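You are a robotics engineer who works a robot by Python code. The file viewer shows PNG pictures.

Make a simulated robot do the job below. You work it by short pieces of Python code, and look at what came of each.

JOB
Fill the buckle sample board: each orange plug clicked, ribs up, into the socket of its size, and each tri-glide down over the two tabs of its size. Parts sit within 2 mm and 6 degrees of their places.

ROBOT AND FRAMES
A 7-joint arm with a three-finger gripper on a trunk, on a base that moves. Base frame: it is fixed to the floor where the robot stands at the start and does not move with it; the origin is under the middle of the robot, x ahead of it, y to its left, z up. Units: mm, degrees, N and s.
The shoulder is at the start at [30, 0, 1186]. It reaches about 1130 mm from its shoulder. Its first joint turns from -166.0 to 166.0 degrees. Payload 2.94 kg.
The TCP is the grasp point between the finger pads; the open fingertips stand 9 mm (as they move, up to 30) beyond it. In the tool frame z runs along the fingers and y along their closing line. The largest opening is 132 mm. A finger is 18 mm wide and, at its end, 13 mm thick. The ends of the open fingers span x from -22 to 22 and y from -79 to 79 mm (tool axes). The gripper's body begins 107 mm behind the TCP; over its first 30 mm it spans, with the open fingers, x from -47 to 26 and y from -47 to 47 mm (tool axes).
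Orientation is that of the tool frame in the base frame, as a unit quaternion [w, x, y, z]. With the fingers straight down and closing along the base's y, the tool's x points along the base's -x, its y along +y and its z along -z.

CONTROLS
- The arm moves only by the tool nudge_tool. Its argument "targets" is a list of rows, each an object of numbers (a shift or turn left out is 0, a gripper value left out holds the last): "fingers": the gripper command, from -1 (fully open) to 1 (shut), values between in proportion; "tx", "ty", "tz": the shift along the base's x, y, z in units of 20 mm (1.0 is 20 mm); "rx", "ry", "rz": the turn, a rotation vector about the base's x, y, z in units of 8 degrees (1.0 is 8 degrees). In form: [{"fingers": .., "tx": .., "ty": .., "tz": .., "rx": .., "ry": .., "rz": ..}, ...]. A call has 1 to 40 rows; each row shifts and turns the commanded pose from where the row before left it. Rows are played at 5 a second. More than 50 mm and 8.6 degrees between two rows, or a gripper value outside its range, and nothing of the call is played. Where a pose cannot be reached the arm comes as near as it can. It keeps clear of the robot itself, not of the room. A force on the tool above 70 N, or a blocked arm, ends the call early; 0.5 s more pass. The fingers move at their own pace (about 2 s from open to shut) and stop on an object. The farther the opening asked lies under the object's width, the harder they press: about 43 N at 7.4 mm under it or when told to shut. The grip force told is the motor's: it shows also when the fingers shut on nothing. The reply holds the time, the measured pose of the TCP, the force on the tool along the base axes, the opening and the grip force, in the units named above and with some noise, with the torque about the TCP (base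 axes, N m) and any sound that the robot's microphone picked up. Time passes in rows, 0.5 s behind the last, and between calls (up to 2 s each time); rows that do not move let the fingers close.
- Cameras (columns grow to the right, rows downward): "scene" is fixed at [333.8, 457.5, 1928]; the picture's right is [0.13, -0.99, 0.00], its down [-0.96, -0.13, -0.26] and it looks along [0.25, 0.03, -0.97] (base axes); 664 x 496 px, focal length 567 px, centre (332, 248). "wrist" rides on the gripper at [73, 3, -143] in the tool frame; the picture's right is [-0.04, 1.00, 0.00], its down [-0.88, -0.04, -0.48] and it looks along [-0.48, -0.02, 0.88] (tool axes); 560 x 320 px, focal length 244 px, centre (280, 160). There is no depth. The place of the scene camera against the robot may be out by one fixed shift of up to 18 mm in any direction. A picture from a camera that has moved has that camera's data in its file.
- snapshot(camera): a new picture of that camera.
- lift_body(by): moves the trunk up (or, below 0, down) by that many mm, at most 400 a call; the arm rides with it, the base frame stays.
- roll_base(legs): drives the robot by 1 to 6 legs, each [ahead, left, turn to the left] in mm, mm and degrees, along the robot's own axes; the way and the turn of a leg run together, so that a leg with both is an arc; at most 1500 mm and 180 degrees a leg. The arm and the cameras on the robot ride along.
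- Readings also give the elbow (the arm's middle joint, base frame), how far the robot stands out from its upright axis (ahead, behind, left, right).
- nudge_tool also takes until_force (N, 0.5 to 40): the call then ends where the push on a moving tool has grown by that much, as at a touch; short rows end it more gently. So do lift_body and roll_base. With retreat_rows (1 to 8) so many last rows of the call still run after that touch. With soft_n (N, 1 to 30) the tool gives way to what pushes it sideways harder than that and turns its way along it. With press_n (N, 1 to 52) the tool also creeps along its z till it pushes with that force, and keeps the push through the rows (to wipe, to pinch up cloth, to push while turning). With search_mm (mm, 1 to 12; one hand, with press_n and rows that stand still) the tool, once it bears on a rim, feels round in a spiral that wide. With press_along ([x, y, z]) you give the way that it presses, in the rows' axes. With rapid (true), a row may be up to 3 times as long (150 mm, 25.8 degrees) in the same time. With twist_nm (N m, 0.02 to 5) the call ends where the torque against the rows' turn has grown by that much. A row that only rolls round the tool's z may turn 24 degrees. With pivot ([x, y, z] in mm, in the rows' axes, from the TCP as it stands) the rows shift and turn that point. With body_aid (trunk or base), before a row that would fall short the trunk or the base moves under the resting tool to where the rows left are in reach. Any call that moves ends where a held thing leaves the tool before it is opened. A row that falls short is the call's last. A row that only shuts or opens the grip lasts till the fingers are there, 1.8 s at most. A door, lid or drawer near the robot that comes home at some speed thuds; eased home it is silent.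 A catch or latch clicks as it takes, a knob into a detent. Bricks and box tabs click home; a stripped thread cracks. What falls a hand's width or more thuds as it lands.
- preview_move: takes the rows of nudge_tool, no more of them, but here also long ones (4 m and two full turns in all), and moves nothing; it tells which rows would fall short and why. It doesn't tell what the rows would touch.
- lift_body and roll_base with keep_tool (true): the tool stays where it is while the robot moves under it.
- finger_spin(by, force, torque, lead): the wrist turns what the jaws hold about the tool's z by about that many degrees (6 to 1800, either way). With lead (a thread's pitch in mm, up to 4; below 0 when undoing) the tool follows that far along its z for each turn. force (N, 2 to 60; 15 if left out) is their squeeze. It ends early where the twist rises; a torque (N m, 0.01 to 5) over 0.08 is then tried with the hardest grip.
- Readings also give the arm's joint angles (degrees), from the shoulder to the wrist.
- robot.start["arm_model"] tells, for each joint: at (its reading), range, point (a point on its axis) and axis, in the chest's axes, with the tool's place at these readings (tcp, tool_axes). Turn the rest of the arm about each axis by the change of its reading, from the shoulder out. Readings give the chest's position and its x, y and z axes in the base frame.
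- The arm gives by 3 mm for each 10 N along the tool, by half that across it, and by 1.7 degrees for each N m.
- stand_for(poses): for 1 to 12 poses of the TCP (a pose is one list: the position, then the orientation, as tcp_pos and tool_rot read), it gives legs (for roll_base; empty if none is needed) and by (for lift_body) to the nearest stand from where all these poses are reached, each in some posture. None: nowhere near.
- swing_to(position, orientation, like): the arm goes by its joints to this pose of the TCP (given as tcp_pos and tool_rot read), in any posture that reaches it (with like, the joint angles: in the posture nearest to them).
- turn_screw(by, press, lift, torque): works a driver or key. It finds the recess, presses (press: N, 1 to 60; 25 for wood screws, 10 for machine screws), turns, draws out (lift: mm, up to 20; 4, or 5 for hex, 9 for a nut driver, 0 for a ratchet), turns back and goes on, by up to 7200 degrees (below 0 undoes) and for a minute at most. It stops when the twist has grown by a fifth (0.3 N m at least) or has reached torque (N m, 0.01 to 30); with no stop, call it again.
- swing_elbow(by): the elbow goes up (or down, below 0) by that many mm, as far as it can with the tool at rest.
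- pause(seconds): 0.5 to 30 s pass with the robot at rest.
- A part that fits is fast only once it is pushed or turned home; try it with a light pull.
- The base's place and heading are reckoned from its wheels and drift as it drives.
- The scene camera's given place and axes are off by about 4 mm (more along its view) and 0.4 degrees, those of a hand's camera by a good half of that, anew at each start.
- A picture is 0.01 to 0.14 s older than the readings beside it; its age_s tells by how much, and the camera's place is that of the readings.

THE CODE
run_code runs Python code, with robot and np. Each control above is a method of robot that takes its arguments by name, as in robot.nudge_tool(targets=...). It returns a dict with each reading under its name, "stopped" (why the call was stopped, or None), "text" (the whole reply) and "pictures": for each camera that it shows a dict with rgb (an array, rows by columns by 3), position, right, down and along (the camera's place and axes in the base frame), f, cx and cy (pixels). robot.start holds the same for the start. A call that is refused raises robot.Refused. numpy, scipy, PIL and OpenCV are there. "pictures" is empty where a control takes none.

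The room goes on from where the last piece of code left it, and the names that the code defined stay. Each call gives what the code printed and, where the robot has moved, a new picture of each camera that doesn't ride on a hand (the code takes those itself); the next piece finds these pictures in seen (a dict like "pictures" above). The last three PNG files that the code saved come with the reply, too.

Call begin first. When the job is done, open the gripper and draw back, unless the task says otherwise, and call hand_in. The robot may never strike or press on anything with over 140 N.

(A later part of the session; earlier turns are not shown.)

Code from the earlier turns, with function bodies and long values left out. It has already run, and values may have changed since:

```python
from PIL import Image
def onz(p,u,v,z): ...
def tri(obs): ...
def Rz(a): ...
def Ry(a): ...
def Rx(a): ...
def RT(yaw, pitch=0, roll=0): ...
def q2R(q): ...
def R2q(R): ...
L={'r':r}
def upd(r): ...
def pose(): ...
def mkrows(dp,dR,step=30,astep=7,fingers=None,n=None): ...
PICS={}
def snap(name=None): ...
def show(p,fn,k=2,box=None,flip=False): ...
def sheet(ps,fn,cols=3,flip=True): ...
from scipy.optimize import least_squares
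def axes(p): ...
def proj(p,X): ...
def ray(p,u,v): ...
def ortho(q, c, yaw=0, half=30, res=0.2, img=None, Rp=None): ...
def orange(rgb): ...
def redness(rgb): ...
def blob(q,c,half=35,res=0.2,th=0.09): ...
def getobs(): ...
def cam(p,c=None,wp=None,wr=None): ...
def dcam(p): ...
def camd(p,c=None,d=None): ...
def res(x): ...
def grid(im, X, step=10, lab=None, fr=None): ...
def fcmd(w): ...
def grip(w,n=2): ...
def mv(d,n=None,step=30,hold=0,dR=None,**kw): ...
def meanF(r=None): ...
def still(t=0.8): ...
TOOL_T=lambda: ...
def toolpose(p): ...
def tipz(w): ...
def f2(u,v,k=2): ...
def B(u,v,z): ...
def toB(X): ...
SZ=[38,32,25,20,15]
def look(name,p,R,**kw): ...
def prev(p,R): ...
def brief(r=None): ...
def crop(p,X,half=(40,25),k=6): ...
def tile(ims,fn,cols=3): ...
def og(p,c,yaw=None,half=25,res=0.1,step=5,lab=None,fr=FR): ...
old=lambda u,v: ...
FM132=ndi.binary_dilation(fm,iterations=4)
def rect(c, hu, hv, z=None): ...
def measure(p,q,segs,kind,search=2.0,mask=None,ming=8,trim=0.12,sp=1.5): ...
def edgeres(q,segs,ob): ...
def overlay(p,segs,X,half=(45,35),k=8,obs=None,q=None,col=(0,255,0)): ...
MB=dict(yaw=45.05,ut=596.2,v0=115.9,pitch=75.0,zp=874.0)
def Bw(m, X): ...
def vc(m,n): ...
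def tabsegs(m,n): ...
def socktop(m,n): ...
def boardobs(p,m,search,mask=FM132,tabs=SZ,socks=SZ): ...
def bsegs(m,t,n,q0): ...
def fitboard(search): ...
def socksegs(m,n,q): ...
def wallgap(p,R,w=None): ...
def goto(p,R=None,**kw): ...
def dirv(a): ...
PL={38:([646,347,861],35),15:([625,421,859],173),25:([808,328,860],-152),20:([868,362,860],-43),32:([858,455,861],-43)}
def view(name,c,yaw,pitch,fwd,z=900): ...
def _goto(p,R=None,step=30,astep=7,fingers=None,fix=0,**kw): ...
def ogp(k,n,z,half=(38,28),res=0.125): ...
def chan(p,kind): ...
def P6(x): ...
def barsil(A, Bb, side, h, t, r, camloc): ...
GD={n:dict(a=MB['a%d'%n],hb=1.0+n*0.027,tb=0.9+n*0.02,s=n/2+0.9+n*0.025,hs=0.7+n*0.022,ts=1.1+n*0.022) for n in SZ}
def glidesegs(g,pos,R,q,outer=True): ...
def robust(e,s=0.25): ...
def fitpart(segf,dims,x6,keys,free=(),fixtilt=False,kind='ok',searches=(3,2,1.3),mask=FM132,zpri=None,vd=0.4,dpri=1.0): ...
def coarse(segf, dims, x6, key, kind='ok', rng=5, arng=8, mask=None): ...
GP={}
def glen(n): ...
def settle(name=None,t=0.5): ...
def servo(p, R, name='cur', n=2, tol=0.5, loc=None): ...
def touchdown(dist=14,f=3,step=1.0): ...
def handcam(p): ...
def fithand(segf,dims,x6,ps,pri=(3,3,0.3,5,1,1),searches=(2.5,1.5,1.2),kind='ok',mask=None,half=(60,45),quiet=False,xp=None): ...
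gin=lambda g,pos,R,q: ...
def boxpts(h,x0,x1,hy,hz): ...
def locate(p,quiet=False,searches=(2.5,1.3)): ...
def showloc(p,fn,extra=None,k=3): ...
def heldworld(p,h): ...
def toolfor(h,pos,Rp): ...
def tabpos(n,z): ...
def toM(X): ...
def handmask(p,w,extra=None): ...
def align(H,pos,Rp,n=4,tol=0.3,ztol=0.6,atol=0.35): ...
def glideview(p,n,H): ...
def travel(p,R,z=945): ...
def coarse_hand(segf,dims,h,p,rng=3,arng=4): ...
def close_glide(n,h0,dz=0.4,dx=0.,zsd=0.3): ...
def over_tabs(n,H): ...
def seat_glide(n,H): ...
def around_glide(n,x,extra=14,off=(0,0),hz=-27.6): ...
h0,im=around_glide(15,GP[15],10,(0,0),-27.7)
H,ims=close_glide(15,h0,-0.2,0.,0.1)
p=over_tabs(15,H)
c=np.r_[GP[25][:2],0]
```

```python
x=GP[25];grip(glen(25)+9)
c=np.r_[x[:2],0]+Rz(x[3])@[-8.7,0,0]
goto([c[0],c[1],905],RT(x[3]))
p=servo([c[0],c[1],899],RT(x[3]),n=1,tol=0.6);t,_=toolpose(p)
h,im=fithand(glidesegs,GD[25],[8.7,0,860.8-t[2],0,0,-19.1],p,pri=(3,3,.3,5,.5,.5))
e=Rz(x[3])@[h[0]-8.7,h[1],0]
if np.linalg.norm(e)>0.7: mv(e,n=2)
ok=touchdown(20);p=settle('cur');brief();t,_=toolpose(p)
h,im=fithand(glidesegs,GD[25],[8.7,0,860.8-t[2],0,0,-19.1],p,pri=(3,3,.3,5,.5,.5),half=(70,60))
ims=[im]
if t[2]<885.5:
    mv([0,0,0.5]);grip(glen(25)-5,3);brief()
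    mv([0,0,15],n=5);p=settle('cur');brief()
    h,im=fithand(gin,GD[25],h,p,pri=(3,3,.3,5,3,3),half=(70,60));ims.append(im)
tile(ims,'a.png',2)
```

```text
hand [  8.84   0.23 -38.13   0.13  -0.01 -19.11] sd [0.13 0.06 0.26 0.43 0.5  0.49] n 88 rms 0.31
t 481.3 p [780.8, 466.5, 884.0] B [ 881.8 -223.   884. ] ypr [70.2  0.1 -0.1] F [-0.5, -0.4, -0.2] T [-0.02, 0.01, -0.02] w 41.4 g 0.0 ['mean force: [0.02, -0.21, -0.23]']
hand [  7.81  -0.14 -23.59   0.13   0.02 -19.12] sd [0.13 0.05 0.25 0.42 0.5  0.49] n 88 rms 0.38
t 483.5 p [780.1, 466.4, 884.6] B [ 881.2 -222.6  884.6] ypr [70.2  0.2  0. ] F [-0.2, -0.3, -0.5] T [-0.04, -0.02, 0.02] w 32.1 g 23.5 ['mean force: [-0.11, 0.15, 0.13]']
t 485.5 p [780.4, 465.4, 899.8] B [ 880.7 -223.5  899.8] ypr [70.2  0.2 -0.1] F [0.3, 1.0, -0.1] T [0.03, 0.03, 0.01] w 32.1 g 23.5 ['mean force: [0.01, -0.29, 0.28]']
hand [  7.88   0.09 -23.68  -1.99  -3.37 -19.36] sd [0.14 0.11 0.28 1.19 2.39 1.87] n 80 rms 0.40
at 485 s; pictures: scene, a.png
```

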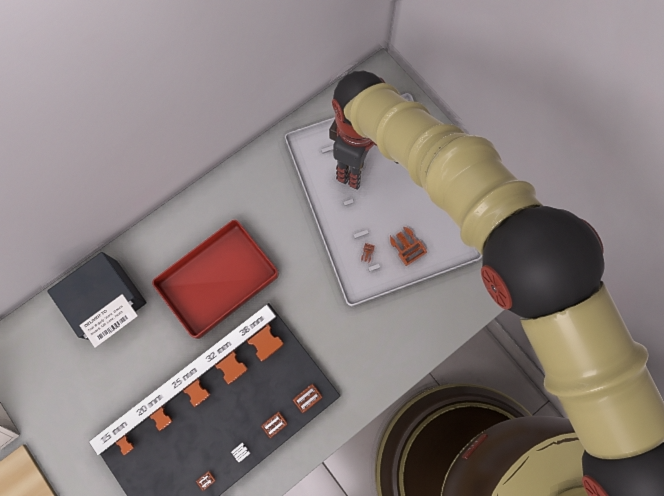

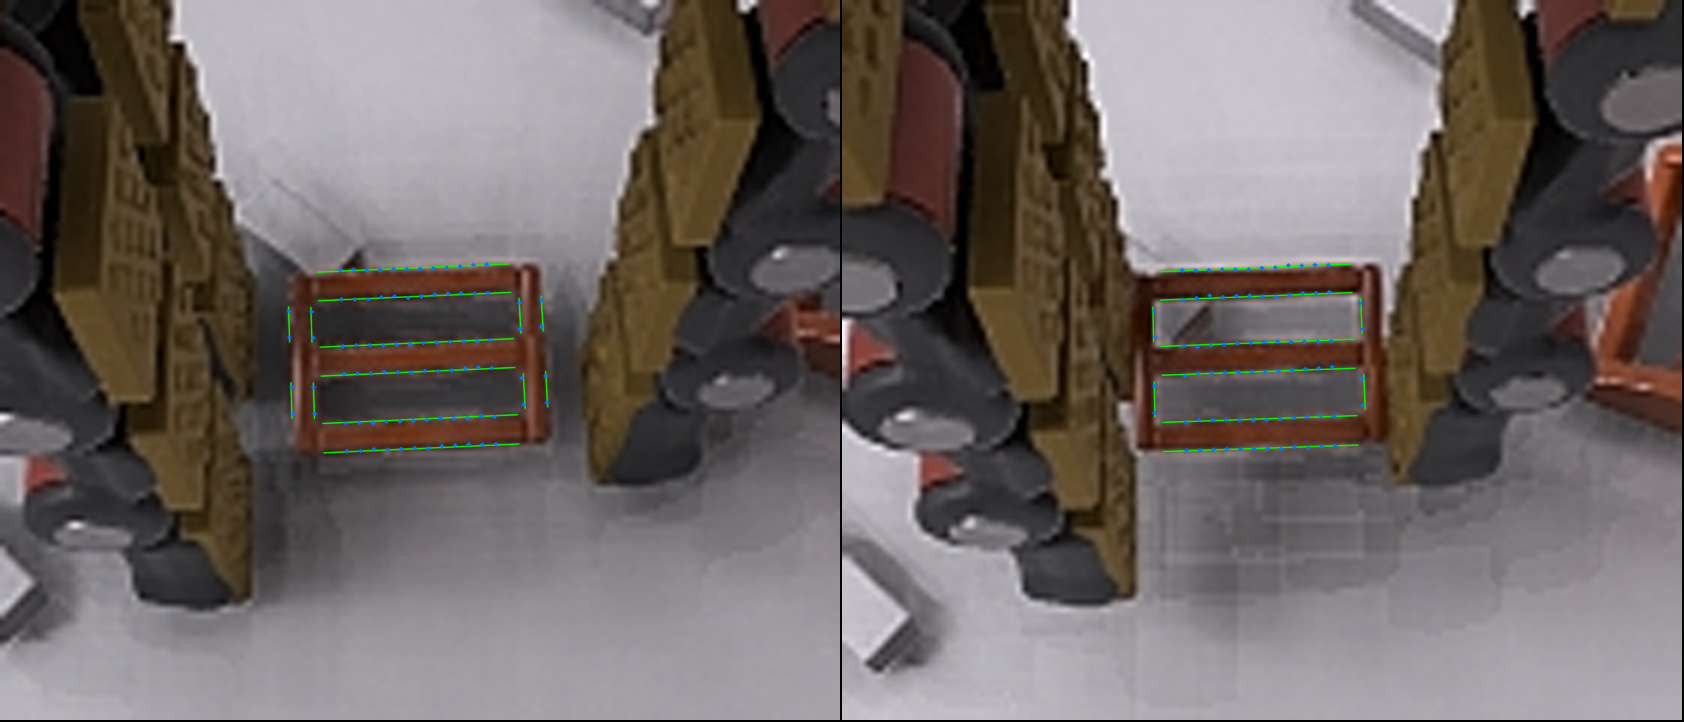

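```python
mv([0,0,10]);goto([750,395,910],RT(55));goto([750,395,892],RT(55))
print(touchdown(12,2.5));brief()
mv([0,0,0.5]);grip(glen(25)+14);mv([0,0,12],n=3)
p=settle('cur');t,_=toolpose(p)
h,im=fithand(glidesegs,GD[25],coarse_hand(glidesegs,GD[25],[8,0,856.8-t[2],0,0,0],p,5,10),p,pri=(3,3,.3,5,.1,.1))
pos,R=heldworld(p,h);x=np.r_[pos,np.degrees(np.arctan2(R[1,0],R[0,0])),0,0];print(x)
def travel_low(p,R): goto(p,R)
_tr=travel;travel=travel_low
h0,im2=around_glide(25,x,12,(0,0),-27.6);travel=_tr
tile([im,im2],'a.png',2)
```

```text
True
t 490.8 p [748.7, 396.5, 883.8] B [ 809.6 -249.7  883.8] ypr [54.9  0.2 -0.2] F [0.6, 0.8, 0.6] T [-0.02, 0.01, 0.01] w 32.1 g 23.3 ["stopped in row 10: the force on the tool changed by as much as was asked; the commanded pose now lies on the row's line, as far along as the tool got"]
hand [  9.2    0.43 -39.21  -0.48   0.    -0.02] sd [0.13 0.05 0.27 0.37 0.1  0.1 ] n 88 rms 0.36
[753.8198 404.3699 856.7735  54.398    0.       0.    ]
hand [  0.55  -1.62 -45.42  -0.08   0.    -0.01] sd [0.11 0.06 0.27 0.37 0.1  0.1 ] n 88 rms 0.35
t 505.1 p [754.5, 403.1, 885.1] B [ 818.3 -249.2  885.1] ypr [54.4  0.5  0.3] F [-0.4, 1.0, 0.1] T [-0.02, 0.03, -0.02] w 43.8 g 0.1 ['mean force: [0.06, 0.02, 0.0]']
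touch True [755.89 402.72 884.63]
hand [  0.01   0.77 -27.61   0.14  -0.    -0.02] sd [0.12 0.05 0.26 0.35 0.1  0.1 ] n 88 rms 0.43
at 505 s; pictures: scene
```

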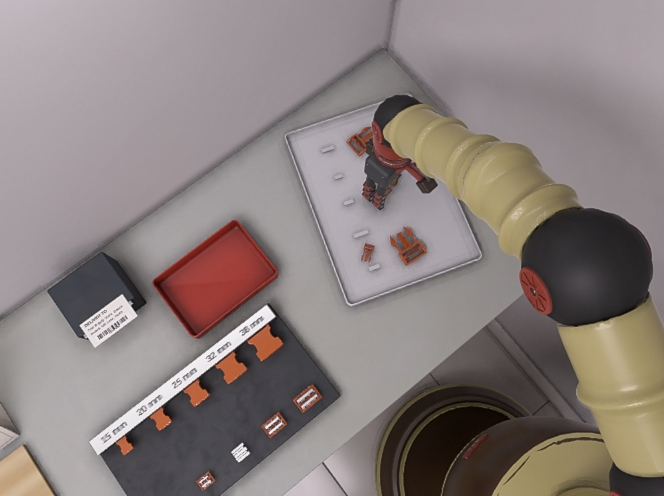

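```python
def tile(ims,fn,cols=3):
    h=max(i.shape[0] for i in ims);w=max(i.shape[1] for i in ims)
    ims=[np.pad(i,((0,h-i.shape[0]+2),(0,w-i.shape[1]+2),(0,0))) for i in ims]
    while len(ims)%cols: ims.append(np.zeros_like(ims[0]))
    I=Image.fromarray(np.vstack([np.hstack(ims[i:i+cols]) for i in range(0,len(ims),cols)]))
    I.thumbnail((1800,1800),Image.LANCZOS);I.save(fn)
H,ims=close_glide(25,h0,0.0,0.,0.15)
assert abs(L['r']['width']-glen(25))<2
p=over_tabs(25,H)
tile(ims+glideview(p,25,H),'a.png',2)
```

```text
hand [ -0.02   0.78 -27.6    0.33  -0.    -0.04] sd [0.08 0.05 0.14 0.34 0.1  0.1 ] n 176 rms 0.40
t 507.9 p [754.5, 403.4, 885.0] B [ 818.5 -249.   885. ] ypr [54.4  0.4  0. ] F [0.9, 0.4, -0.4] T [0.04, 0.01, 0.03] w 32.2 g 36.8 ['mean force: [-0.09, -0.07, 0.16]']
t 510.4 p [754.3, 404.4, 908.1] B [ 819.1 -248.1  908.1] ypr [54.4  0.4  0. ] F [0.6, -0.2, -0.2] T [-0.01, -0.04, -0.02] w 32.2 g 36.1 ['mean force: [-0.07, -0.15, -0.03]']
hand [ -0.5   -0.13 -27.6    0.08  -0.    -0.06] sd [0.05 0.09 0.05 0.4  0.1  0.1 ] n 159 rms 0.51
 err [-1.24  1.11 -9.1 ] ang [0.03 0.04 0.46] d [0.8  0.49 0.07] F [ 0.26 -0.12  0.36]
 err [-0.97  0.12 -0.28] ang [ 0.13 -0.03 -0.05] d [ 0.49 -0.83  1.33] F [-0.16 -0.04 -0.37]
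 err [ 0.14  0.07 -0.54] ang [ 0.12 -0.07 -0.04] d [0.38 0.34 0.1 ] F [ 0.03 -0.16 -0.26]
hand [ -0.64   0.2  -27.59   0.39  -0.    -0.08] sd [0.05 0.1  0.05 0.42 0.1  0.1 ] n 79 rms 0.70
at 520 s; pictures: scene, a.png
```

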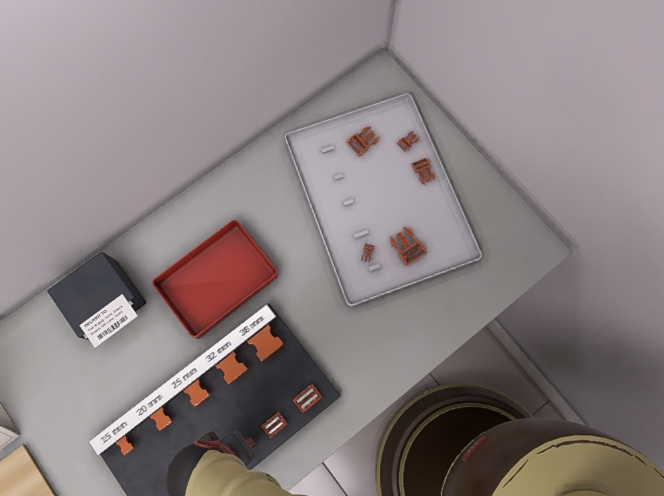

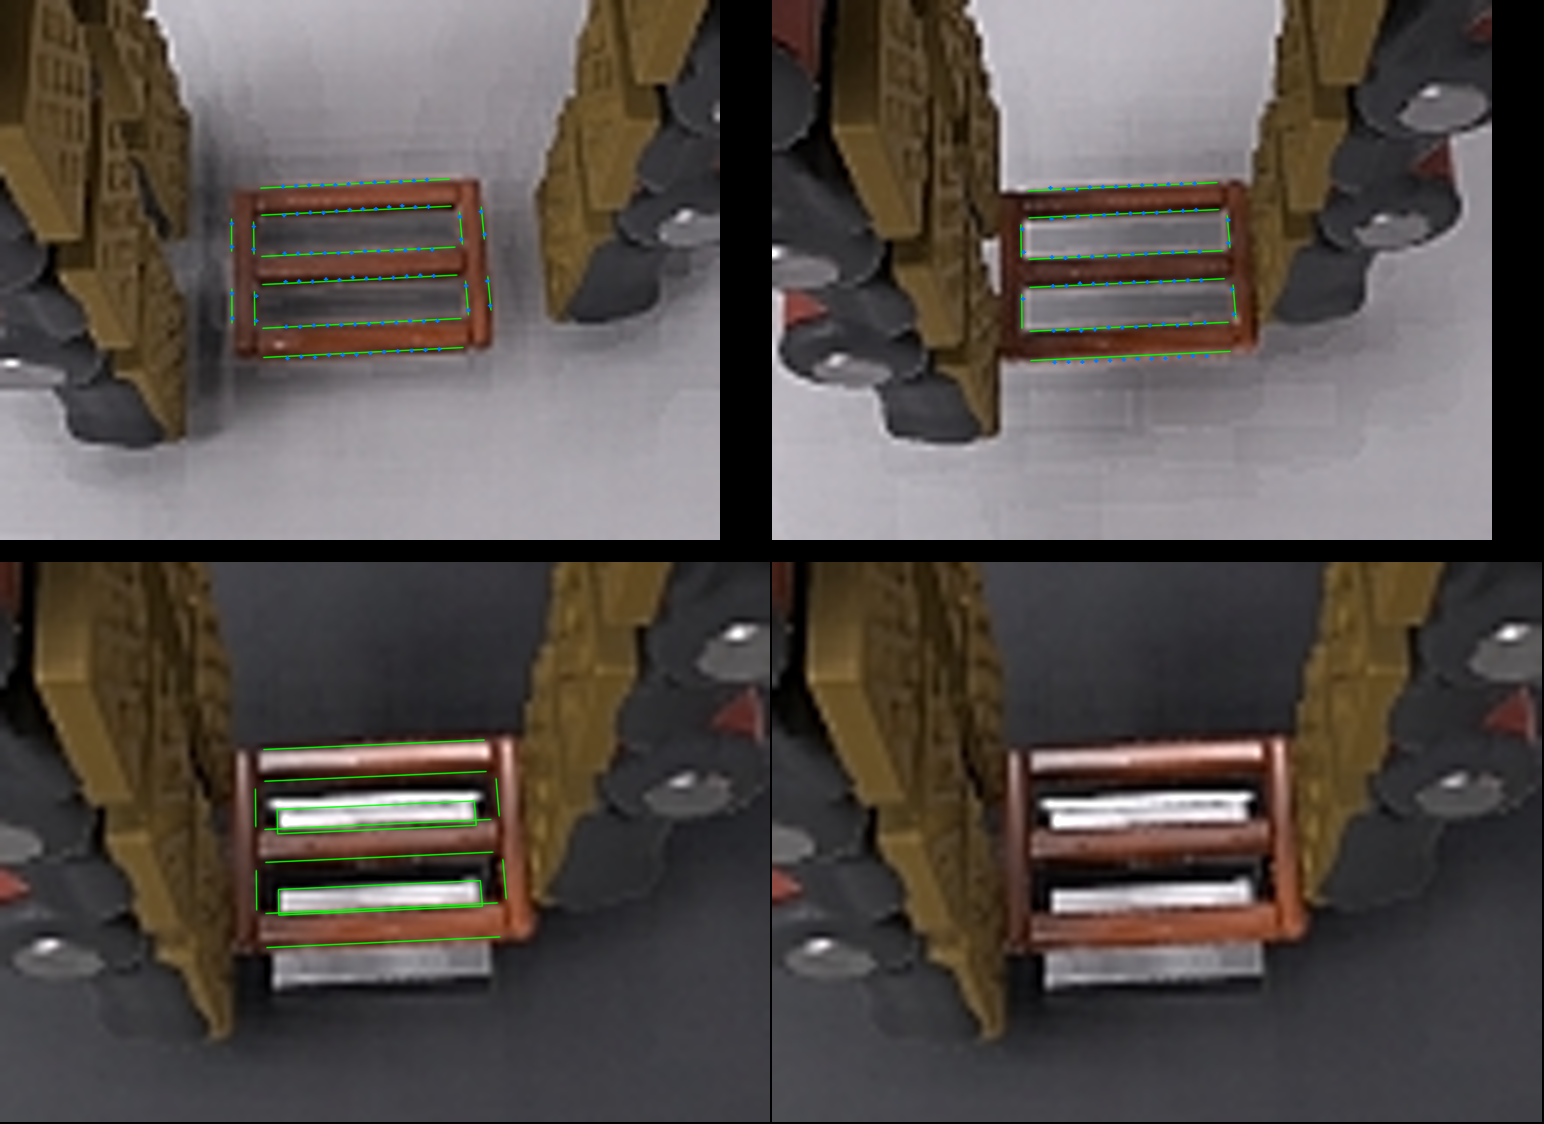

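```python
print(seat_glide(25,H))
d32=dict(Lf=24.7,Wf=20.8,Tf=6.1,ao=16.4,ai=13.4,xb=15.7,bo=20.1,xk=20.,xm=27.5,ym=17.8,xt=35.7,yt=13.2,tw=4.4,xc=31.,Ta=3.7,Tc=3.7,Tt=3.0,zo=0.)
d15=dict(Lf=15.5,Wf=9.7,Tf=4.0,ao=7.7,ai=6.4,xb=9.5,bo=9.6,xk=12.5,xm=17.5,ym=8.5,xt=22.8,yt=6.3,tw=2.2,xc=19.8,Ta=2.3,Tc=2.3,Tt=1.9,zo=0.)
PD={n:{k:d15[k]+(d32[k]-d15[k])*(n-15)/17 for k in d32} for n in SZ}
def plugsegs(g,pos,R,q,frame=True,front=True):
    cl=R.T@(q['position']-pos);S=[]
    def e(a,b,T,T2=None,zo=0.,top=None):
        # outline edge a->b with the inside on its left
        a=np.array(a,float);b=np.array(b,float);d=b-a;nin=np.array([-d[1],d[0]])/np.linalg.norm(d)
        s_=-1 if (cl[:2]-(a+b)/2)@nin<0 else 1
        T2=T if T2 is None else T2
        if top is not None and s_>0: T,T2=top
        A=np.r_[a,zo+s_*T];B_=np.r_[b,zo+s_*T2];S.append((A,B_,(A+B_)/2+np.r_[nin,0]))
    def both(a,b,T,T2=None,zo=0.,top=None):  # given for the +y side, inside on the left
        e(a,b,T,T2,zo,top);e((b[0],-b[1]),(a[0],-a[1]),T if T2 is None else T2,T,zo,None if top is None else top[::-1])
    z=g['zo'];k=g['Lf']/24.7
    if frame: both((-1,g['Wf']),(-0.6*g['Lf'],g['Wf']),g['Tf']-.4)
    e((-g['Lf'],g['Wf']-2),(-g['Lf'],-g['Wf']+2),g['Tf']*0.85,top=(0.,0.))
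    both((g['xb']-3.5*k,g['ao']),(2*k,g['ao']),g['Ta'],zo=z)
    both((4*k,g['ai']),(g['xb']-1,g['ai']),g['Ta'],zo=z)
    both((g['xk'],g['bo']),(g['xb']+.3,g['bo']-.2),g['Ta'],zo=z)
    both((g['xb'],g['bo']-.3),(g['xb'],g['ao']+.6),g['Ta'],zo=z)
    if front:
        Tm=(g['Ta']+g['Tt'])/2
        both((g['xm'],g['ym']),(g['xk'],g['bo']),Tm,g['Ta'],zo=z)
        both((g['xt'],g['yt']),(g['xm'],g['ym']),g['Tt'],Tm,zo=z)
        e((g['xc'],-g['tw']+.5),(g['xc'],g['tw']-.5),g['Tc'],zo=z)
    both(((g['xc']-1) if front else g['xk'],g['tw']),(5*k,g['tw']),g['Tc'],zo=z)
    S=np.array(S);return S@R.T+pos
PP={}
fr=[k for k in d32 if k not in('xk','xm','zo')]
c,yaw=PL[32];x=np.r_[np.array(c[:2])+dirv(yaw)[:2]*-2,861.3,yaw-1.5,0,0]
x=coarse(plugsegs,PD[32],x,'P32c',rng=3,arng=4)
PP[32],PD[32],i1=fitpart(plugsegs,PD[32],x,['P32a','P32b','P32c','T1','G32c'],free=fr,searches=(3,2,1.3),dpri=0.7)
ims=[overlay(PICS[k],plugsegs(PD[32],*P6(PP[32]),camd(PICS[k])),PP[32][:3],(65,55),5) for k in ['P32a','P32b','P32c']]
c,yaw=PL[38];x=np.r_[np.array(c[:2])+dirv(yaw)[:2]*-2,862,yaw,0,0]
x=coarse(plugsegs,PD[38],x,'P38c',rng=6,arng=8)
PP[38],PD[38],i1=fitpart(plugsegs,PD[38],x,['P38a','P38b','P38c','T0','c0'][:4],free=fr,searches=(3,2,1.3),dpri=0.7)
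ims+=[overlay(PICS[k],plugsegs(PD[38],*P6(PP[38]),camd(PICS[k])),PP[38][:3],(65,55),5) for k in ['P38a','P38b','P38c']]
tile(ims,'b.png',3)
```

```text
touch True [-0.08 -0.15  1.15] [0.24 0.3  0.13]
[ 0.09 -0.77  1.9 ] [0.18 0.13 1.02]
True
pose [857.16 457.38 861.45 -44.22  -0.13   2.64] {'Lf': 25.11, 'Wf': 20.59, 'Tf': 5.25, 'ao': 16.31, 'ai': 14.13, 'xb': 15.31, 'bo': 19.95, 'ym': 18.29, 'xt': 35.99, 'yt': 13.72, 'tw': 4.61, 'xc': 30.56, 'Ta': 3.64, 'Tc': 3.26, 'Tt': 2.9} n 491 rms 0.63
pose [645.19 344.9  859.67  39.62   0.24   1.82] {'Lf': 28.57, 'Wf': 25.01, 'Tf': 6.18, 'ao': 19.94, 'ai': 16.87, 'xb': 18.73, 'bo': 24.38, 'ym': 21.66, 'xt': 40.32, 'yt': 15.74, 'tw': 5.68, 'xc': 34.09, 'Ta': 3.99, 'Tc': 3.45, 'Tt': 3.63} n 472 rms 0.46
at 529 s; pictures: scene, a.png, b.png
```

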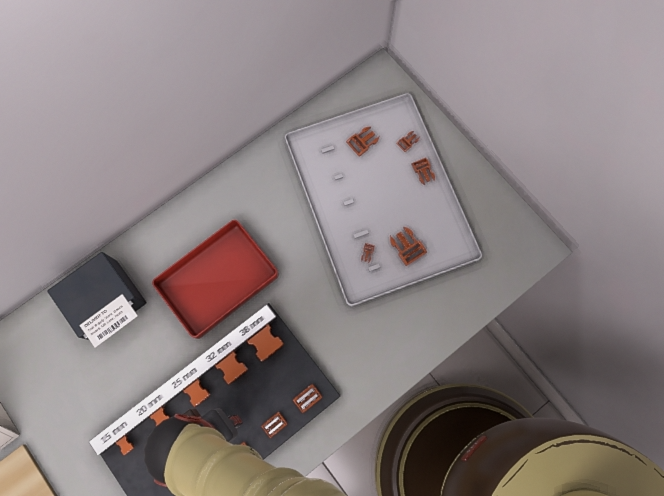

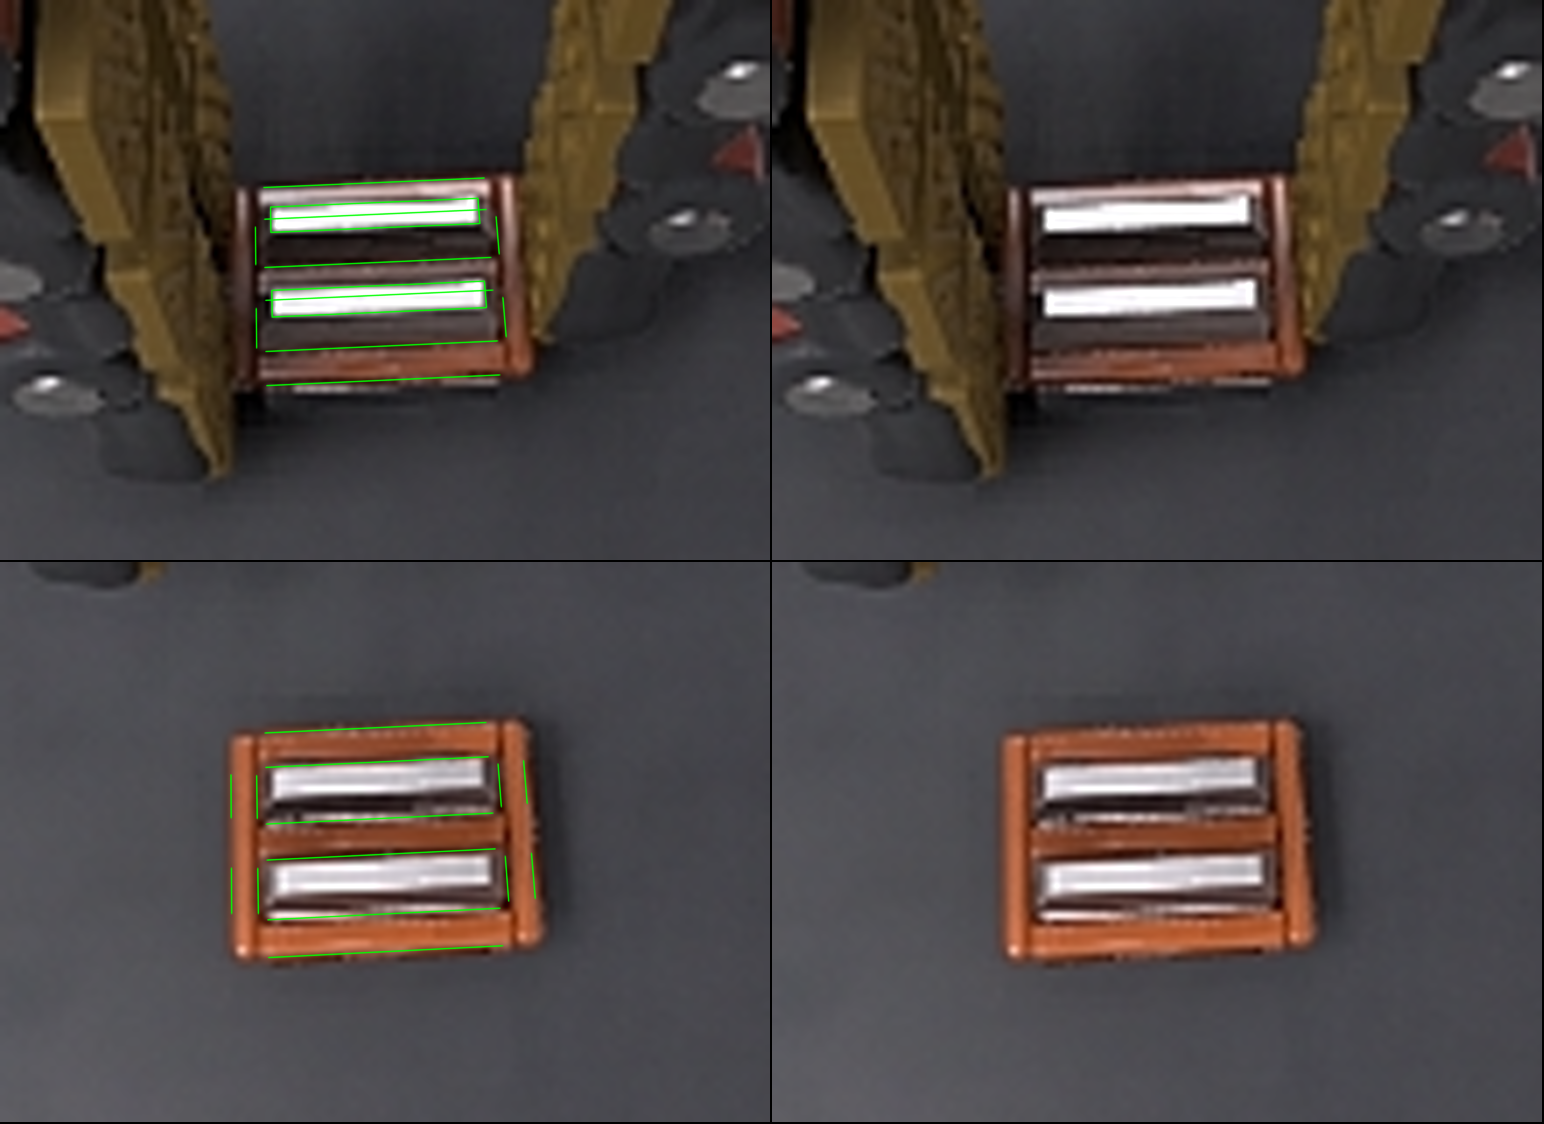

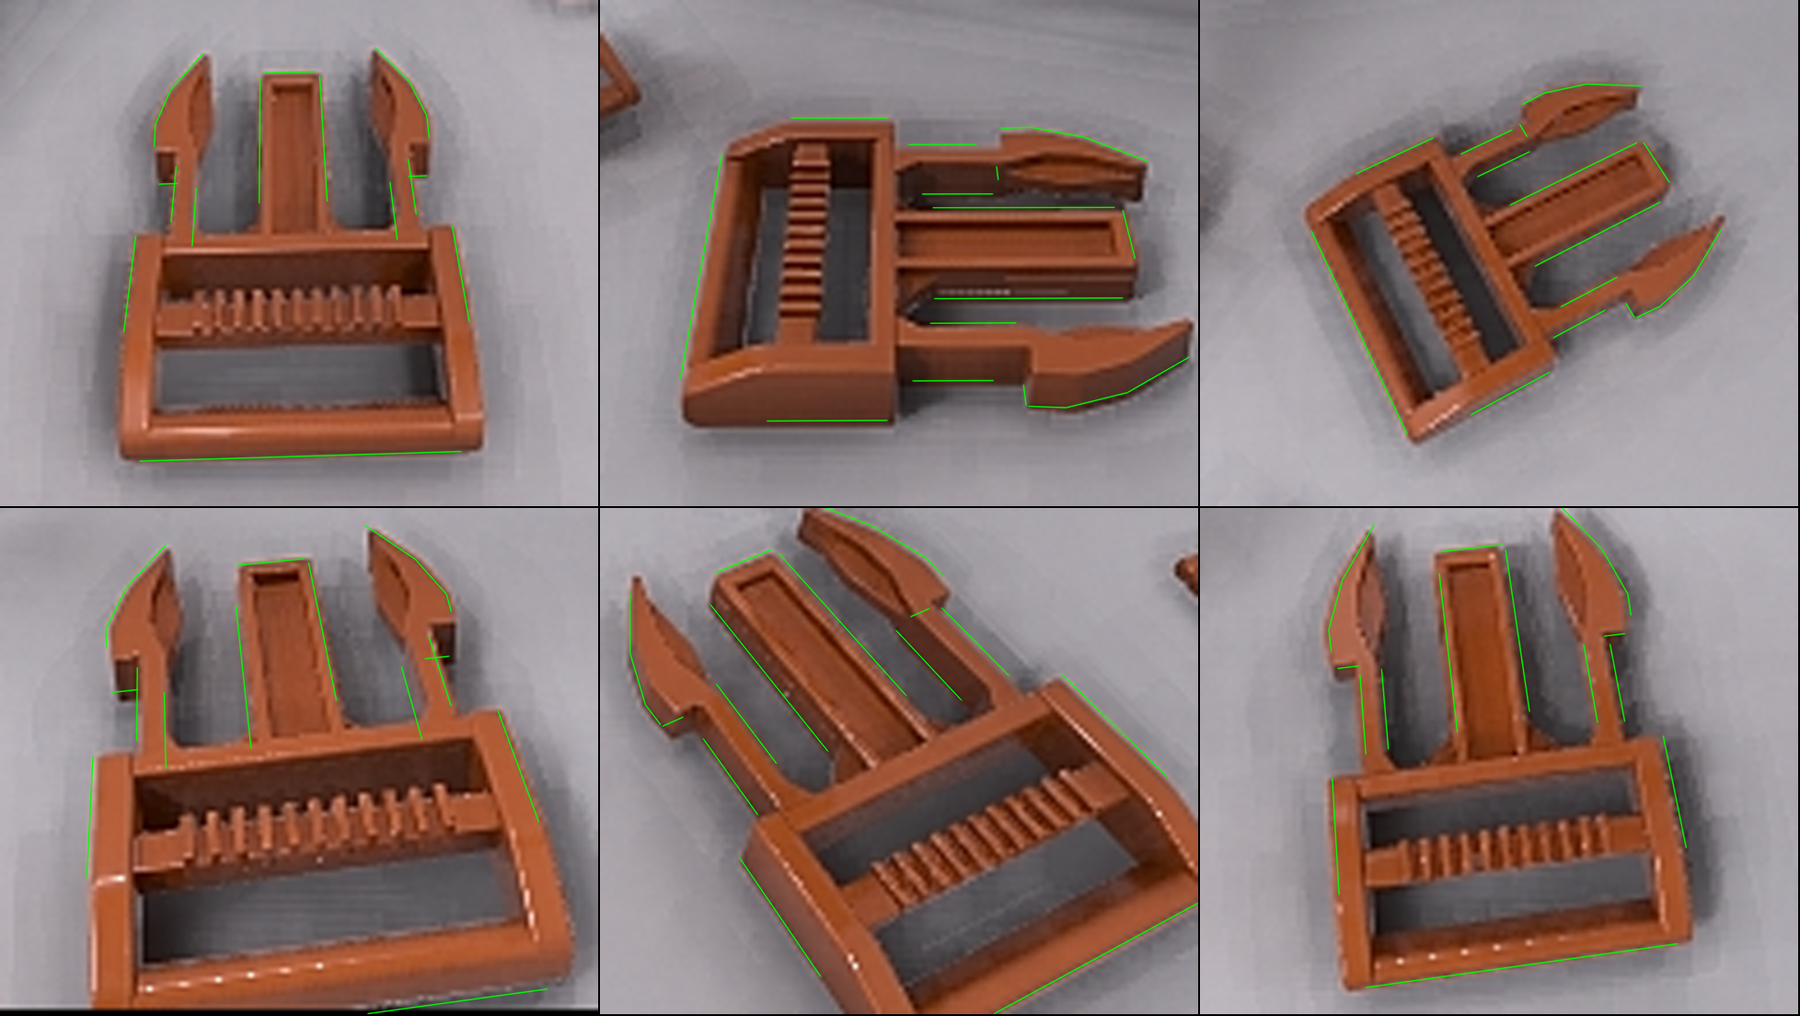

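```python
def fitpart(segf,dims,x6,keys,free=(),fixtilt=False,kind='ok',searches=(3,2,1.3),mask=FM132,zpri=None,vd=0.4,dpri=1.0,half=(45,40),k=5):
    x6=np.array(x6,float);dims=dict(dims);free=list(free);D=np.zeros((len(keys),3));d0=np.array([dims[k_] for k_ in free]);tilt0=x6[4:6].copy()
    Q=[camd(PICS[k_]) for k_ in keys]
    def qq(i,D):
        q=dict(Q[i]);q['position']=q['position']+D[i];return q
    for s_ in searches:
        OB=[measure(PICS[k_],qq(i,D),segf(dims,*P6(x6),qq(i,D)),kind,s_,PICS[k_].get('mask',mask),ming=6) for i,k_ in enumerate(keys)]
        def res(x):
            dm=dict(dims);dm.update(zip(free,x[6:6+len(free)]));D=x[6+len(free):].reshape(-1,3)
            e=np.concatenate([edgeres(qq(i,D),segf(dm,*P6(x[:6]),qq(i,D)),OB[i]) for i in range(len(keys))])
            return np.r_[robust(e,0.25 if s_<2 else 0.6),D.ravel()/vd,(x[4:6]-tilt0)/(0.02 if fixtilt else 30),(x[6:6+len(free)]-d0)/dpri,[(x[2]-zpri[0])/zpri[1] if zpri else 0]]
        sol=least_squares(res,np.r_[x6,[dims[k_] for k_ in free],D.ravel()],max_nfev=15)
        x6=sol.x[:6];dims.update(zip(free,sol.x[6:6+len(free)]));D=sol.x[6+len(free):].reshape(-1,3)
    ne=sum(len(o) for o in OB)
    print('pose',x6.round(2),'sd',np.sqrt(np.diag(np.linalg.inv(sol.jac.T@sol.jac)))[:6].round(2),{k_:round(float(dims[k_]),2) for k_ in free},'n',ne,'rms %.2f'%np.sqrt(np.mean(sol.fun[:ne]**2)))
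    ims=[overlay(PICS[k_],segf(dims,*P6(x6),qq(i,D)),x6[:3]+Rz(x6[3])@[dims.get('xt',0)*0.15,0,0],half,k,q=qq(i,D),obs=OB[i]) for i,k_ in enumerate(keys)]
    return x6,dims,ims
_ps=plugsegs
def plugsegs(g,pos,R,q,frame=True,front=True):
    S=list(_ps(g,pos,R,q,frame,front));cl=R.T@(q['position']-pos);T=(g['Tf']-.3)*(1 if cl[0]<0 else -1);E=[]
    for sg in (1,-1):
        for a,b in ((g['ao']+.8,g['Wf']-.5),(g['tw']+2.5*g['Lf']/24.7,g['ai']-1.2)):
            E.append([[0,sg*a,T],[0,sg*b,T],[-1,sg*a,T]])
    return np.r_[S,np.array(E)@R.T+pos]
x6,dm,ims=fitpart(plugsegs,PD[32],PP[32],['P32a','P32b','P32c','T1','G38c','G25b','G38b'],free=fr,searches=(2,1.3,1.2),dpri=0.7,kind='rn',half=(65,55),k=6)
tile(ims[:4],'a.png',2)
```

```text
pose [857.72 457.52 860.1  -44.16  -0.33   2.36] sd [0.24 0.17 0.34 0.07 0.14 0.14] {'Lf': 25.33, 'Wf': 21.02, 'Tf': 4.8, 'ao': 16.55, 'ai': 14.09, 'xb': 15.44, 'bo': 20.19, 'ym': 18.65, 'xt': 35.99, 'yt': 13.81, 'tw': 4.68, 'xc': 30.8, 'Ta': 3.51, 'Tc': 3.24, 'Tt': 2.63} n 649 rms 0.79
at 529 s; pictures: a.png
```

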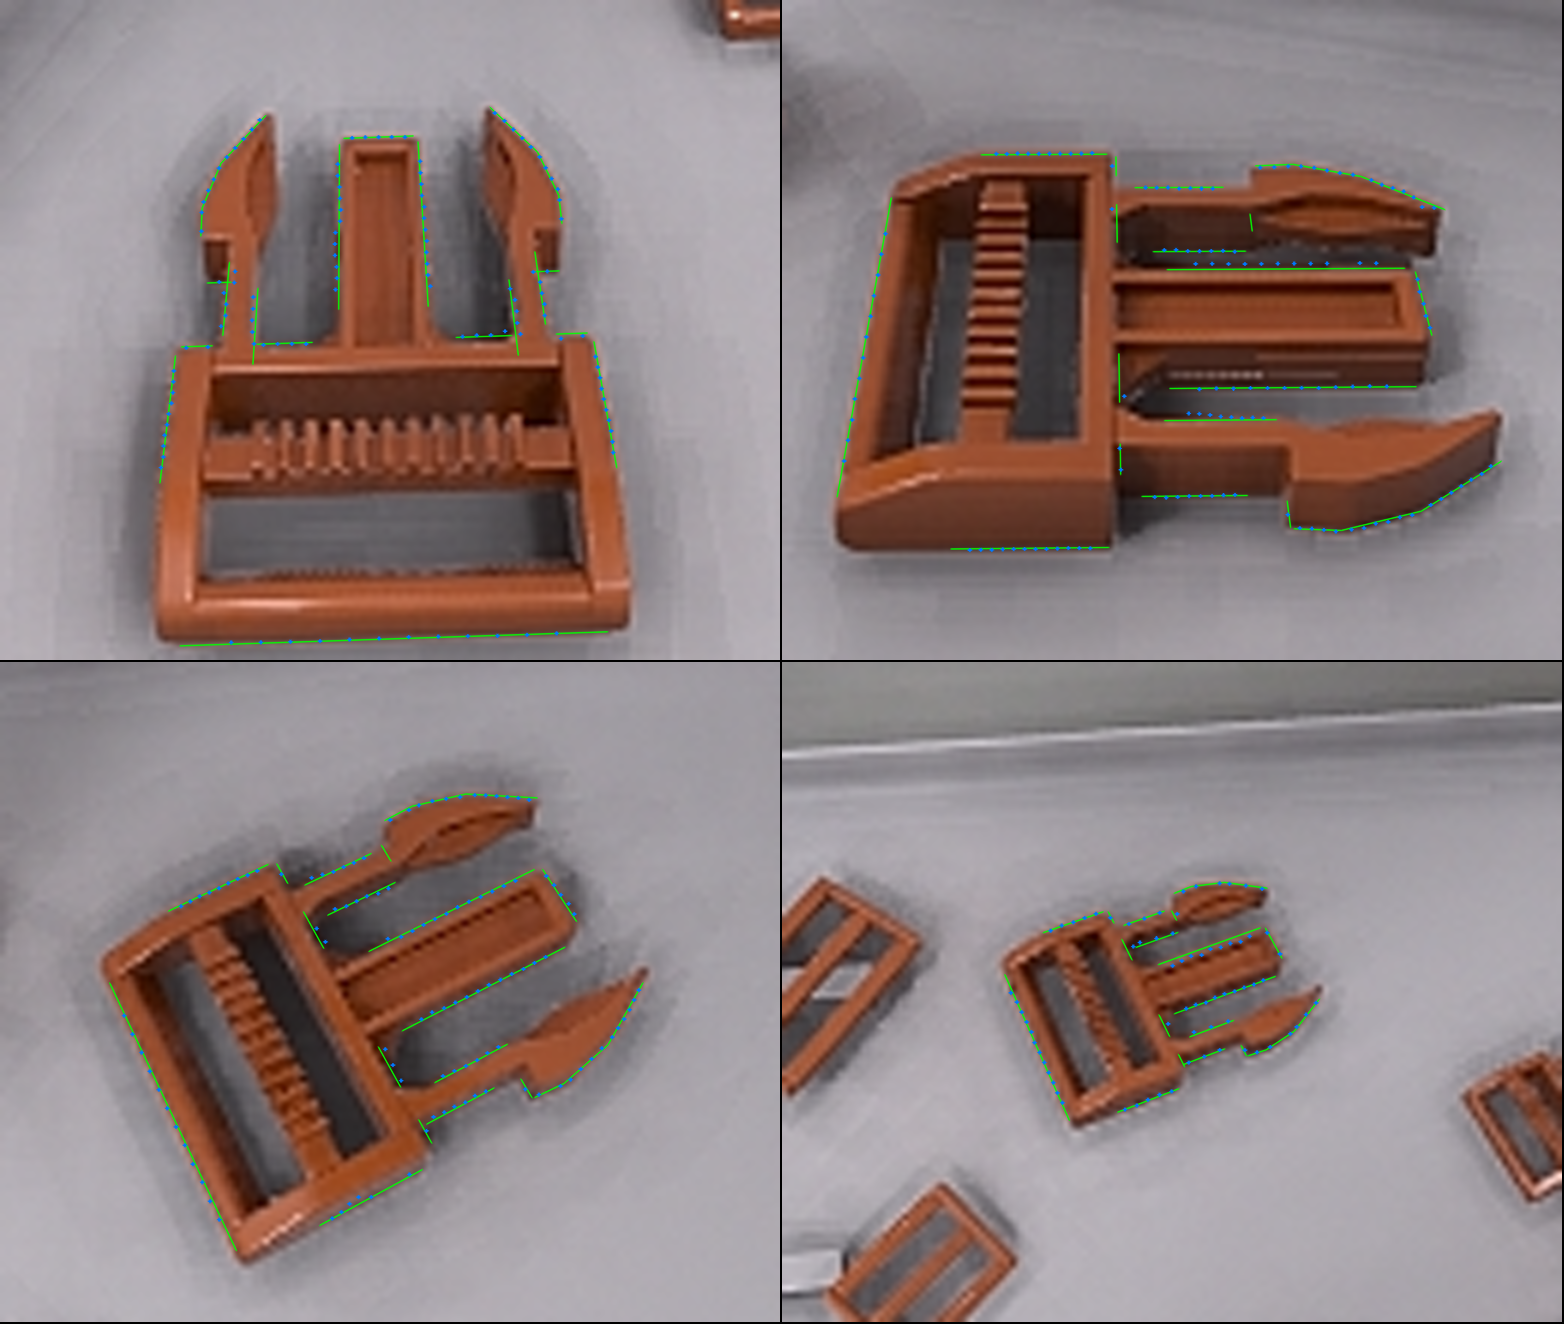

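```python
travel([660,350,960],RT(40));grip(132)
c38=PP[38][:3]+dirv(PP[38][3])*6
goto([660,350,940],RT(-50,0))
view('P38d',c38,-50,-42,55,905);print(L['r']['joint angles'])
goto([660,350,950],RT(-50,0));goto([660,350,950],RT(40,0));goto([640,360,950],RT(130,0))
view('P38e',c38,130,-42,55,905);print(L['r']['joint angles'])
goto([640,360,950],RT(130,0));goto([640,350,940],RT(40,0))
PP[38],PD[38],ims=fitpart(plugsegs,PD[38],PP[38],['P38d','P38e','P38a','P38c','P38b','T0'],free=fr,searches=(3,2,1.3,1.2),dpri=0.7,kind='rn',half=(80,55),k=5)
tile(ims[:4],'a.png',2)
```

```text
[5.3, 23.5, 43.4, 83.8, -58.9, 51.3, 142.0]
[30.4, 30.0, 36.6, 81.5, 46.8, 59.3, -144.9]
pose [644.71 344.32 860.43  39.72   0.48   2.89] sd [0.18 0.17 0.31 0.06 0.08 0.15] {'Lf': 27.72, 'Wf': 25.12, 'Tf': 5.58, 'ao': 20.09, 'ai': 16.52, 'xb': 17.56, 'bo': 24.47, 'ym': 22.16, 'xt': 40.23, 'yt': 15.61, 'tw': 6.1, 'xc': 35.14, 'Ta': 3.65, 'Tc': 2.4, 'Tt': 4.45} n 746 rms 0.77
at 557 s; pictures: scene, a.png
```

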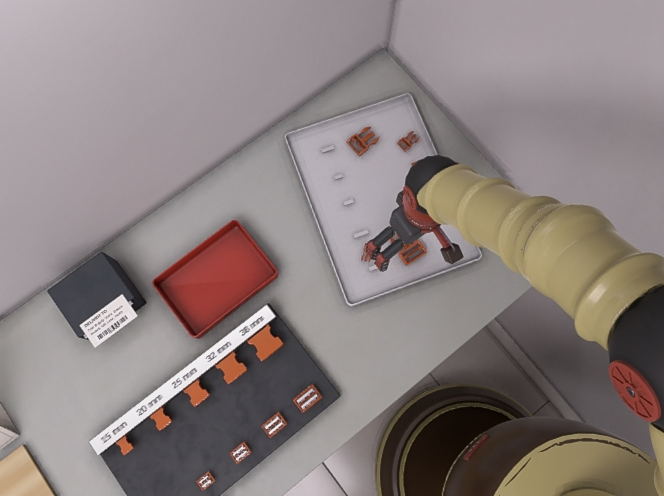

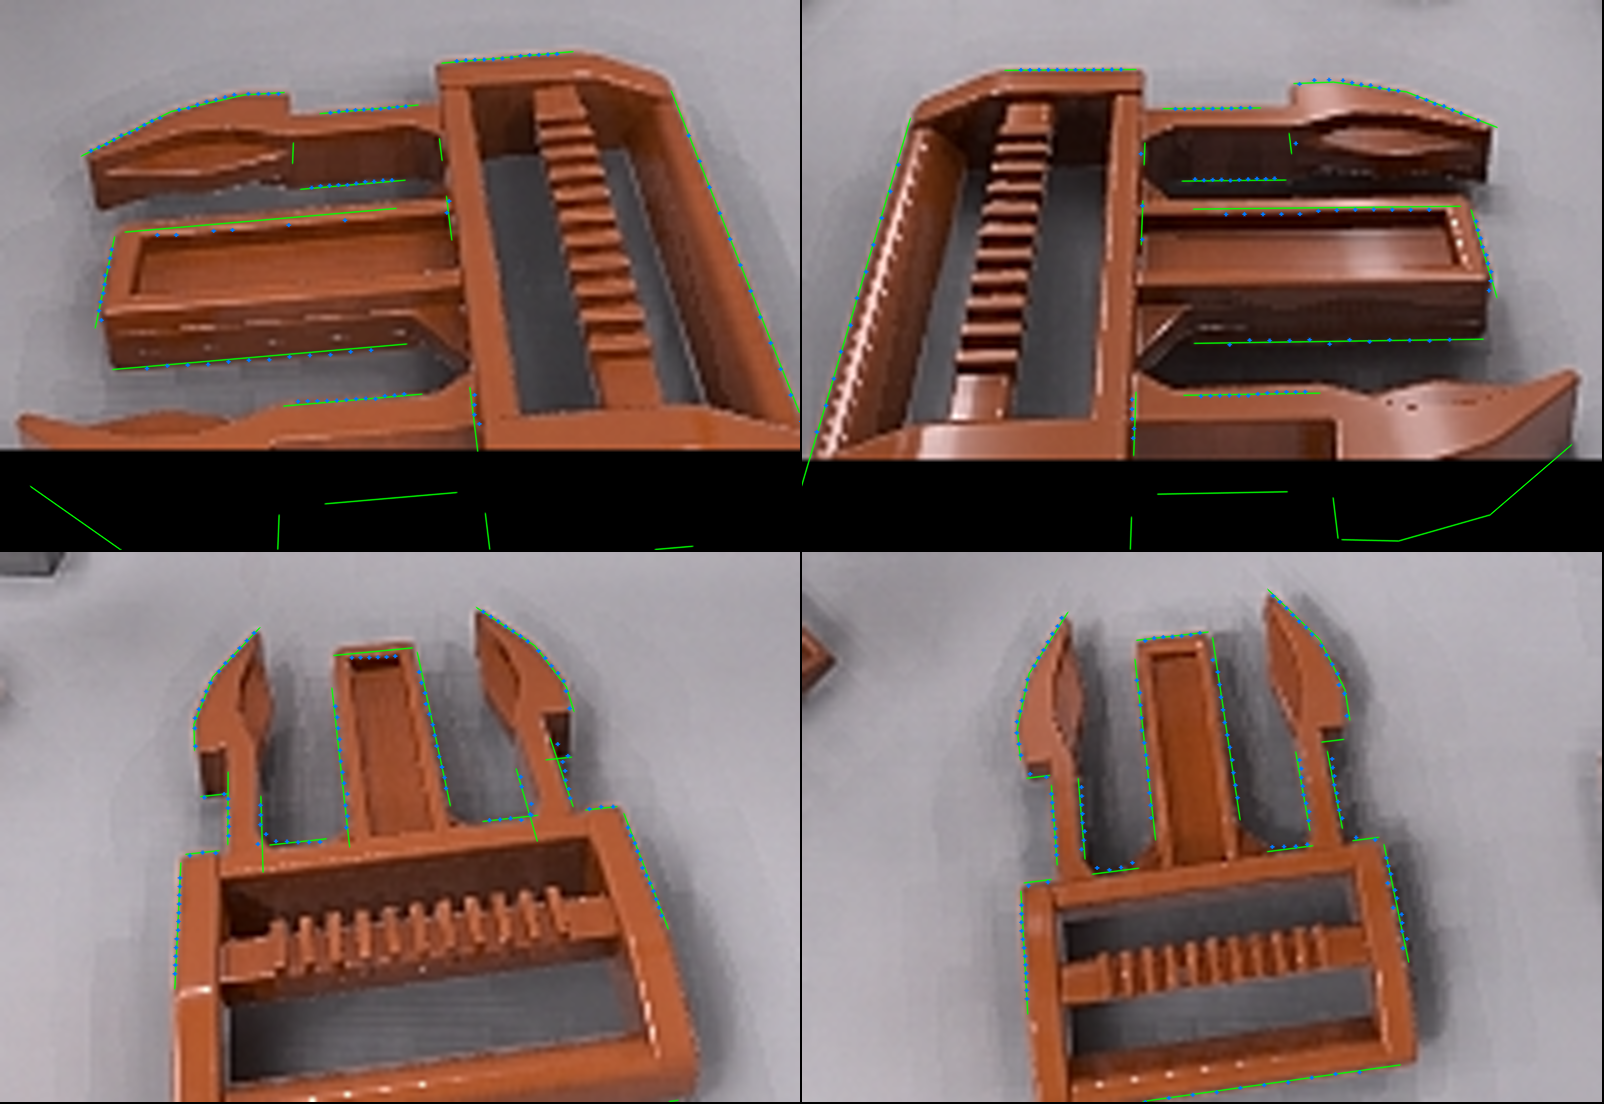

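```python
def planeview(p,pos,R,half,res=0.1,step=5,lab=None,q=None):
    im,X=ortho(q or camd(p),pos,0,half,res,Rp=R)
    return grid(im,(X-pos)@R,step,lab)
pos,R=P6(PP[38])
ims=[planeview(PICS[k],pos+R@[14,0,4],R,(30,27),0.1,5,k) for k in ('P38d','P38e','P38c')]
# socket mouths seen on their own plane
Rm=Rz(MB['yaw'])@np.array([[0,0,-1],[0,1,0],[1,0,0.]])
for n in (38,25,15):
    ims.append(planeview(PICS['C%d'%n],Bw(MB,[MB['us%d'%n],vc(MB,n),883.9]),Rm,(12,27),0.1,2.5,'mouth%d'%n))
tile(ims,'a.png',3)
# side face of the near prong for 32
pos,R=P6(PP[32]);Rs=R@np.array([[0,1,0],[0,0,1],[1,0,0.]])
tile([planeview(PICS['P32b'],pos+R@[5,y,0],Rs,(12,36),0.08,2.5,'y%g'%y) for y in (-20.5,-13.7,-4.5,13.7)],'b.png',2)
```

```text
at 557 s; pictures: a.png, b.png
```

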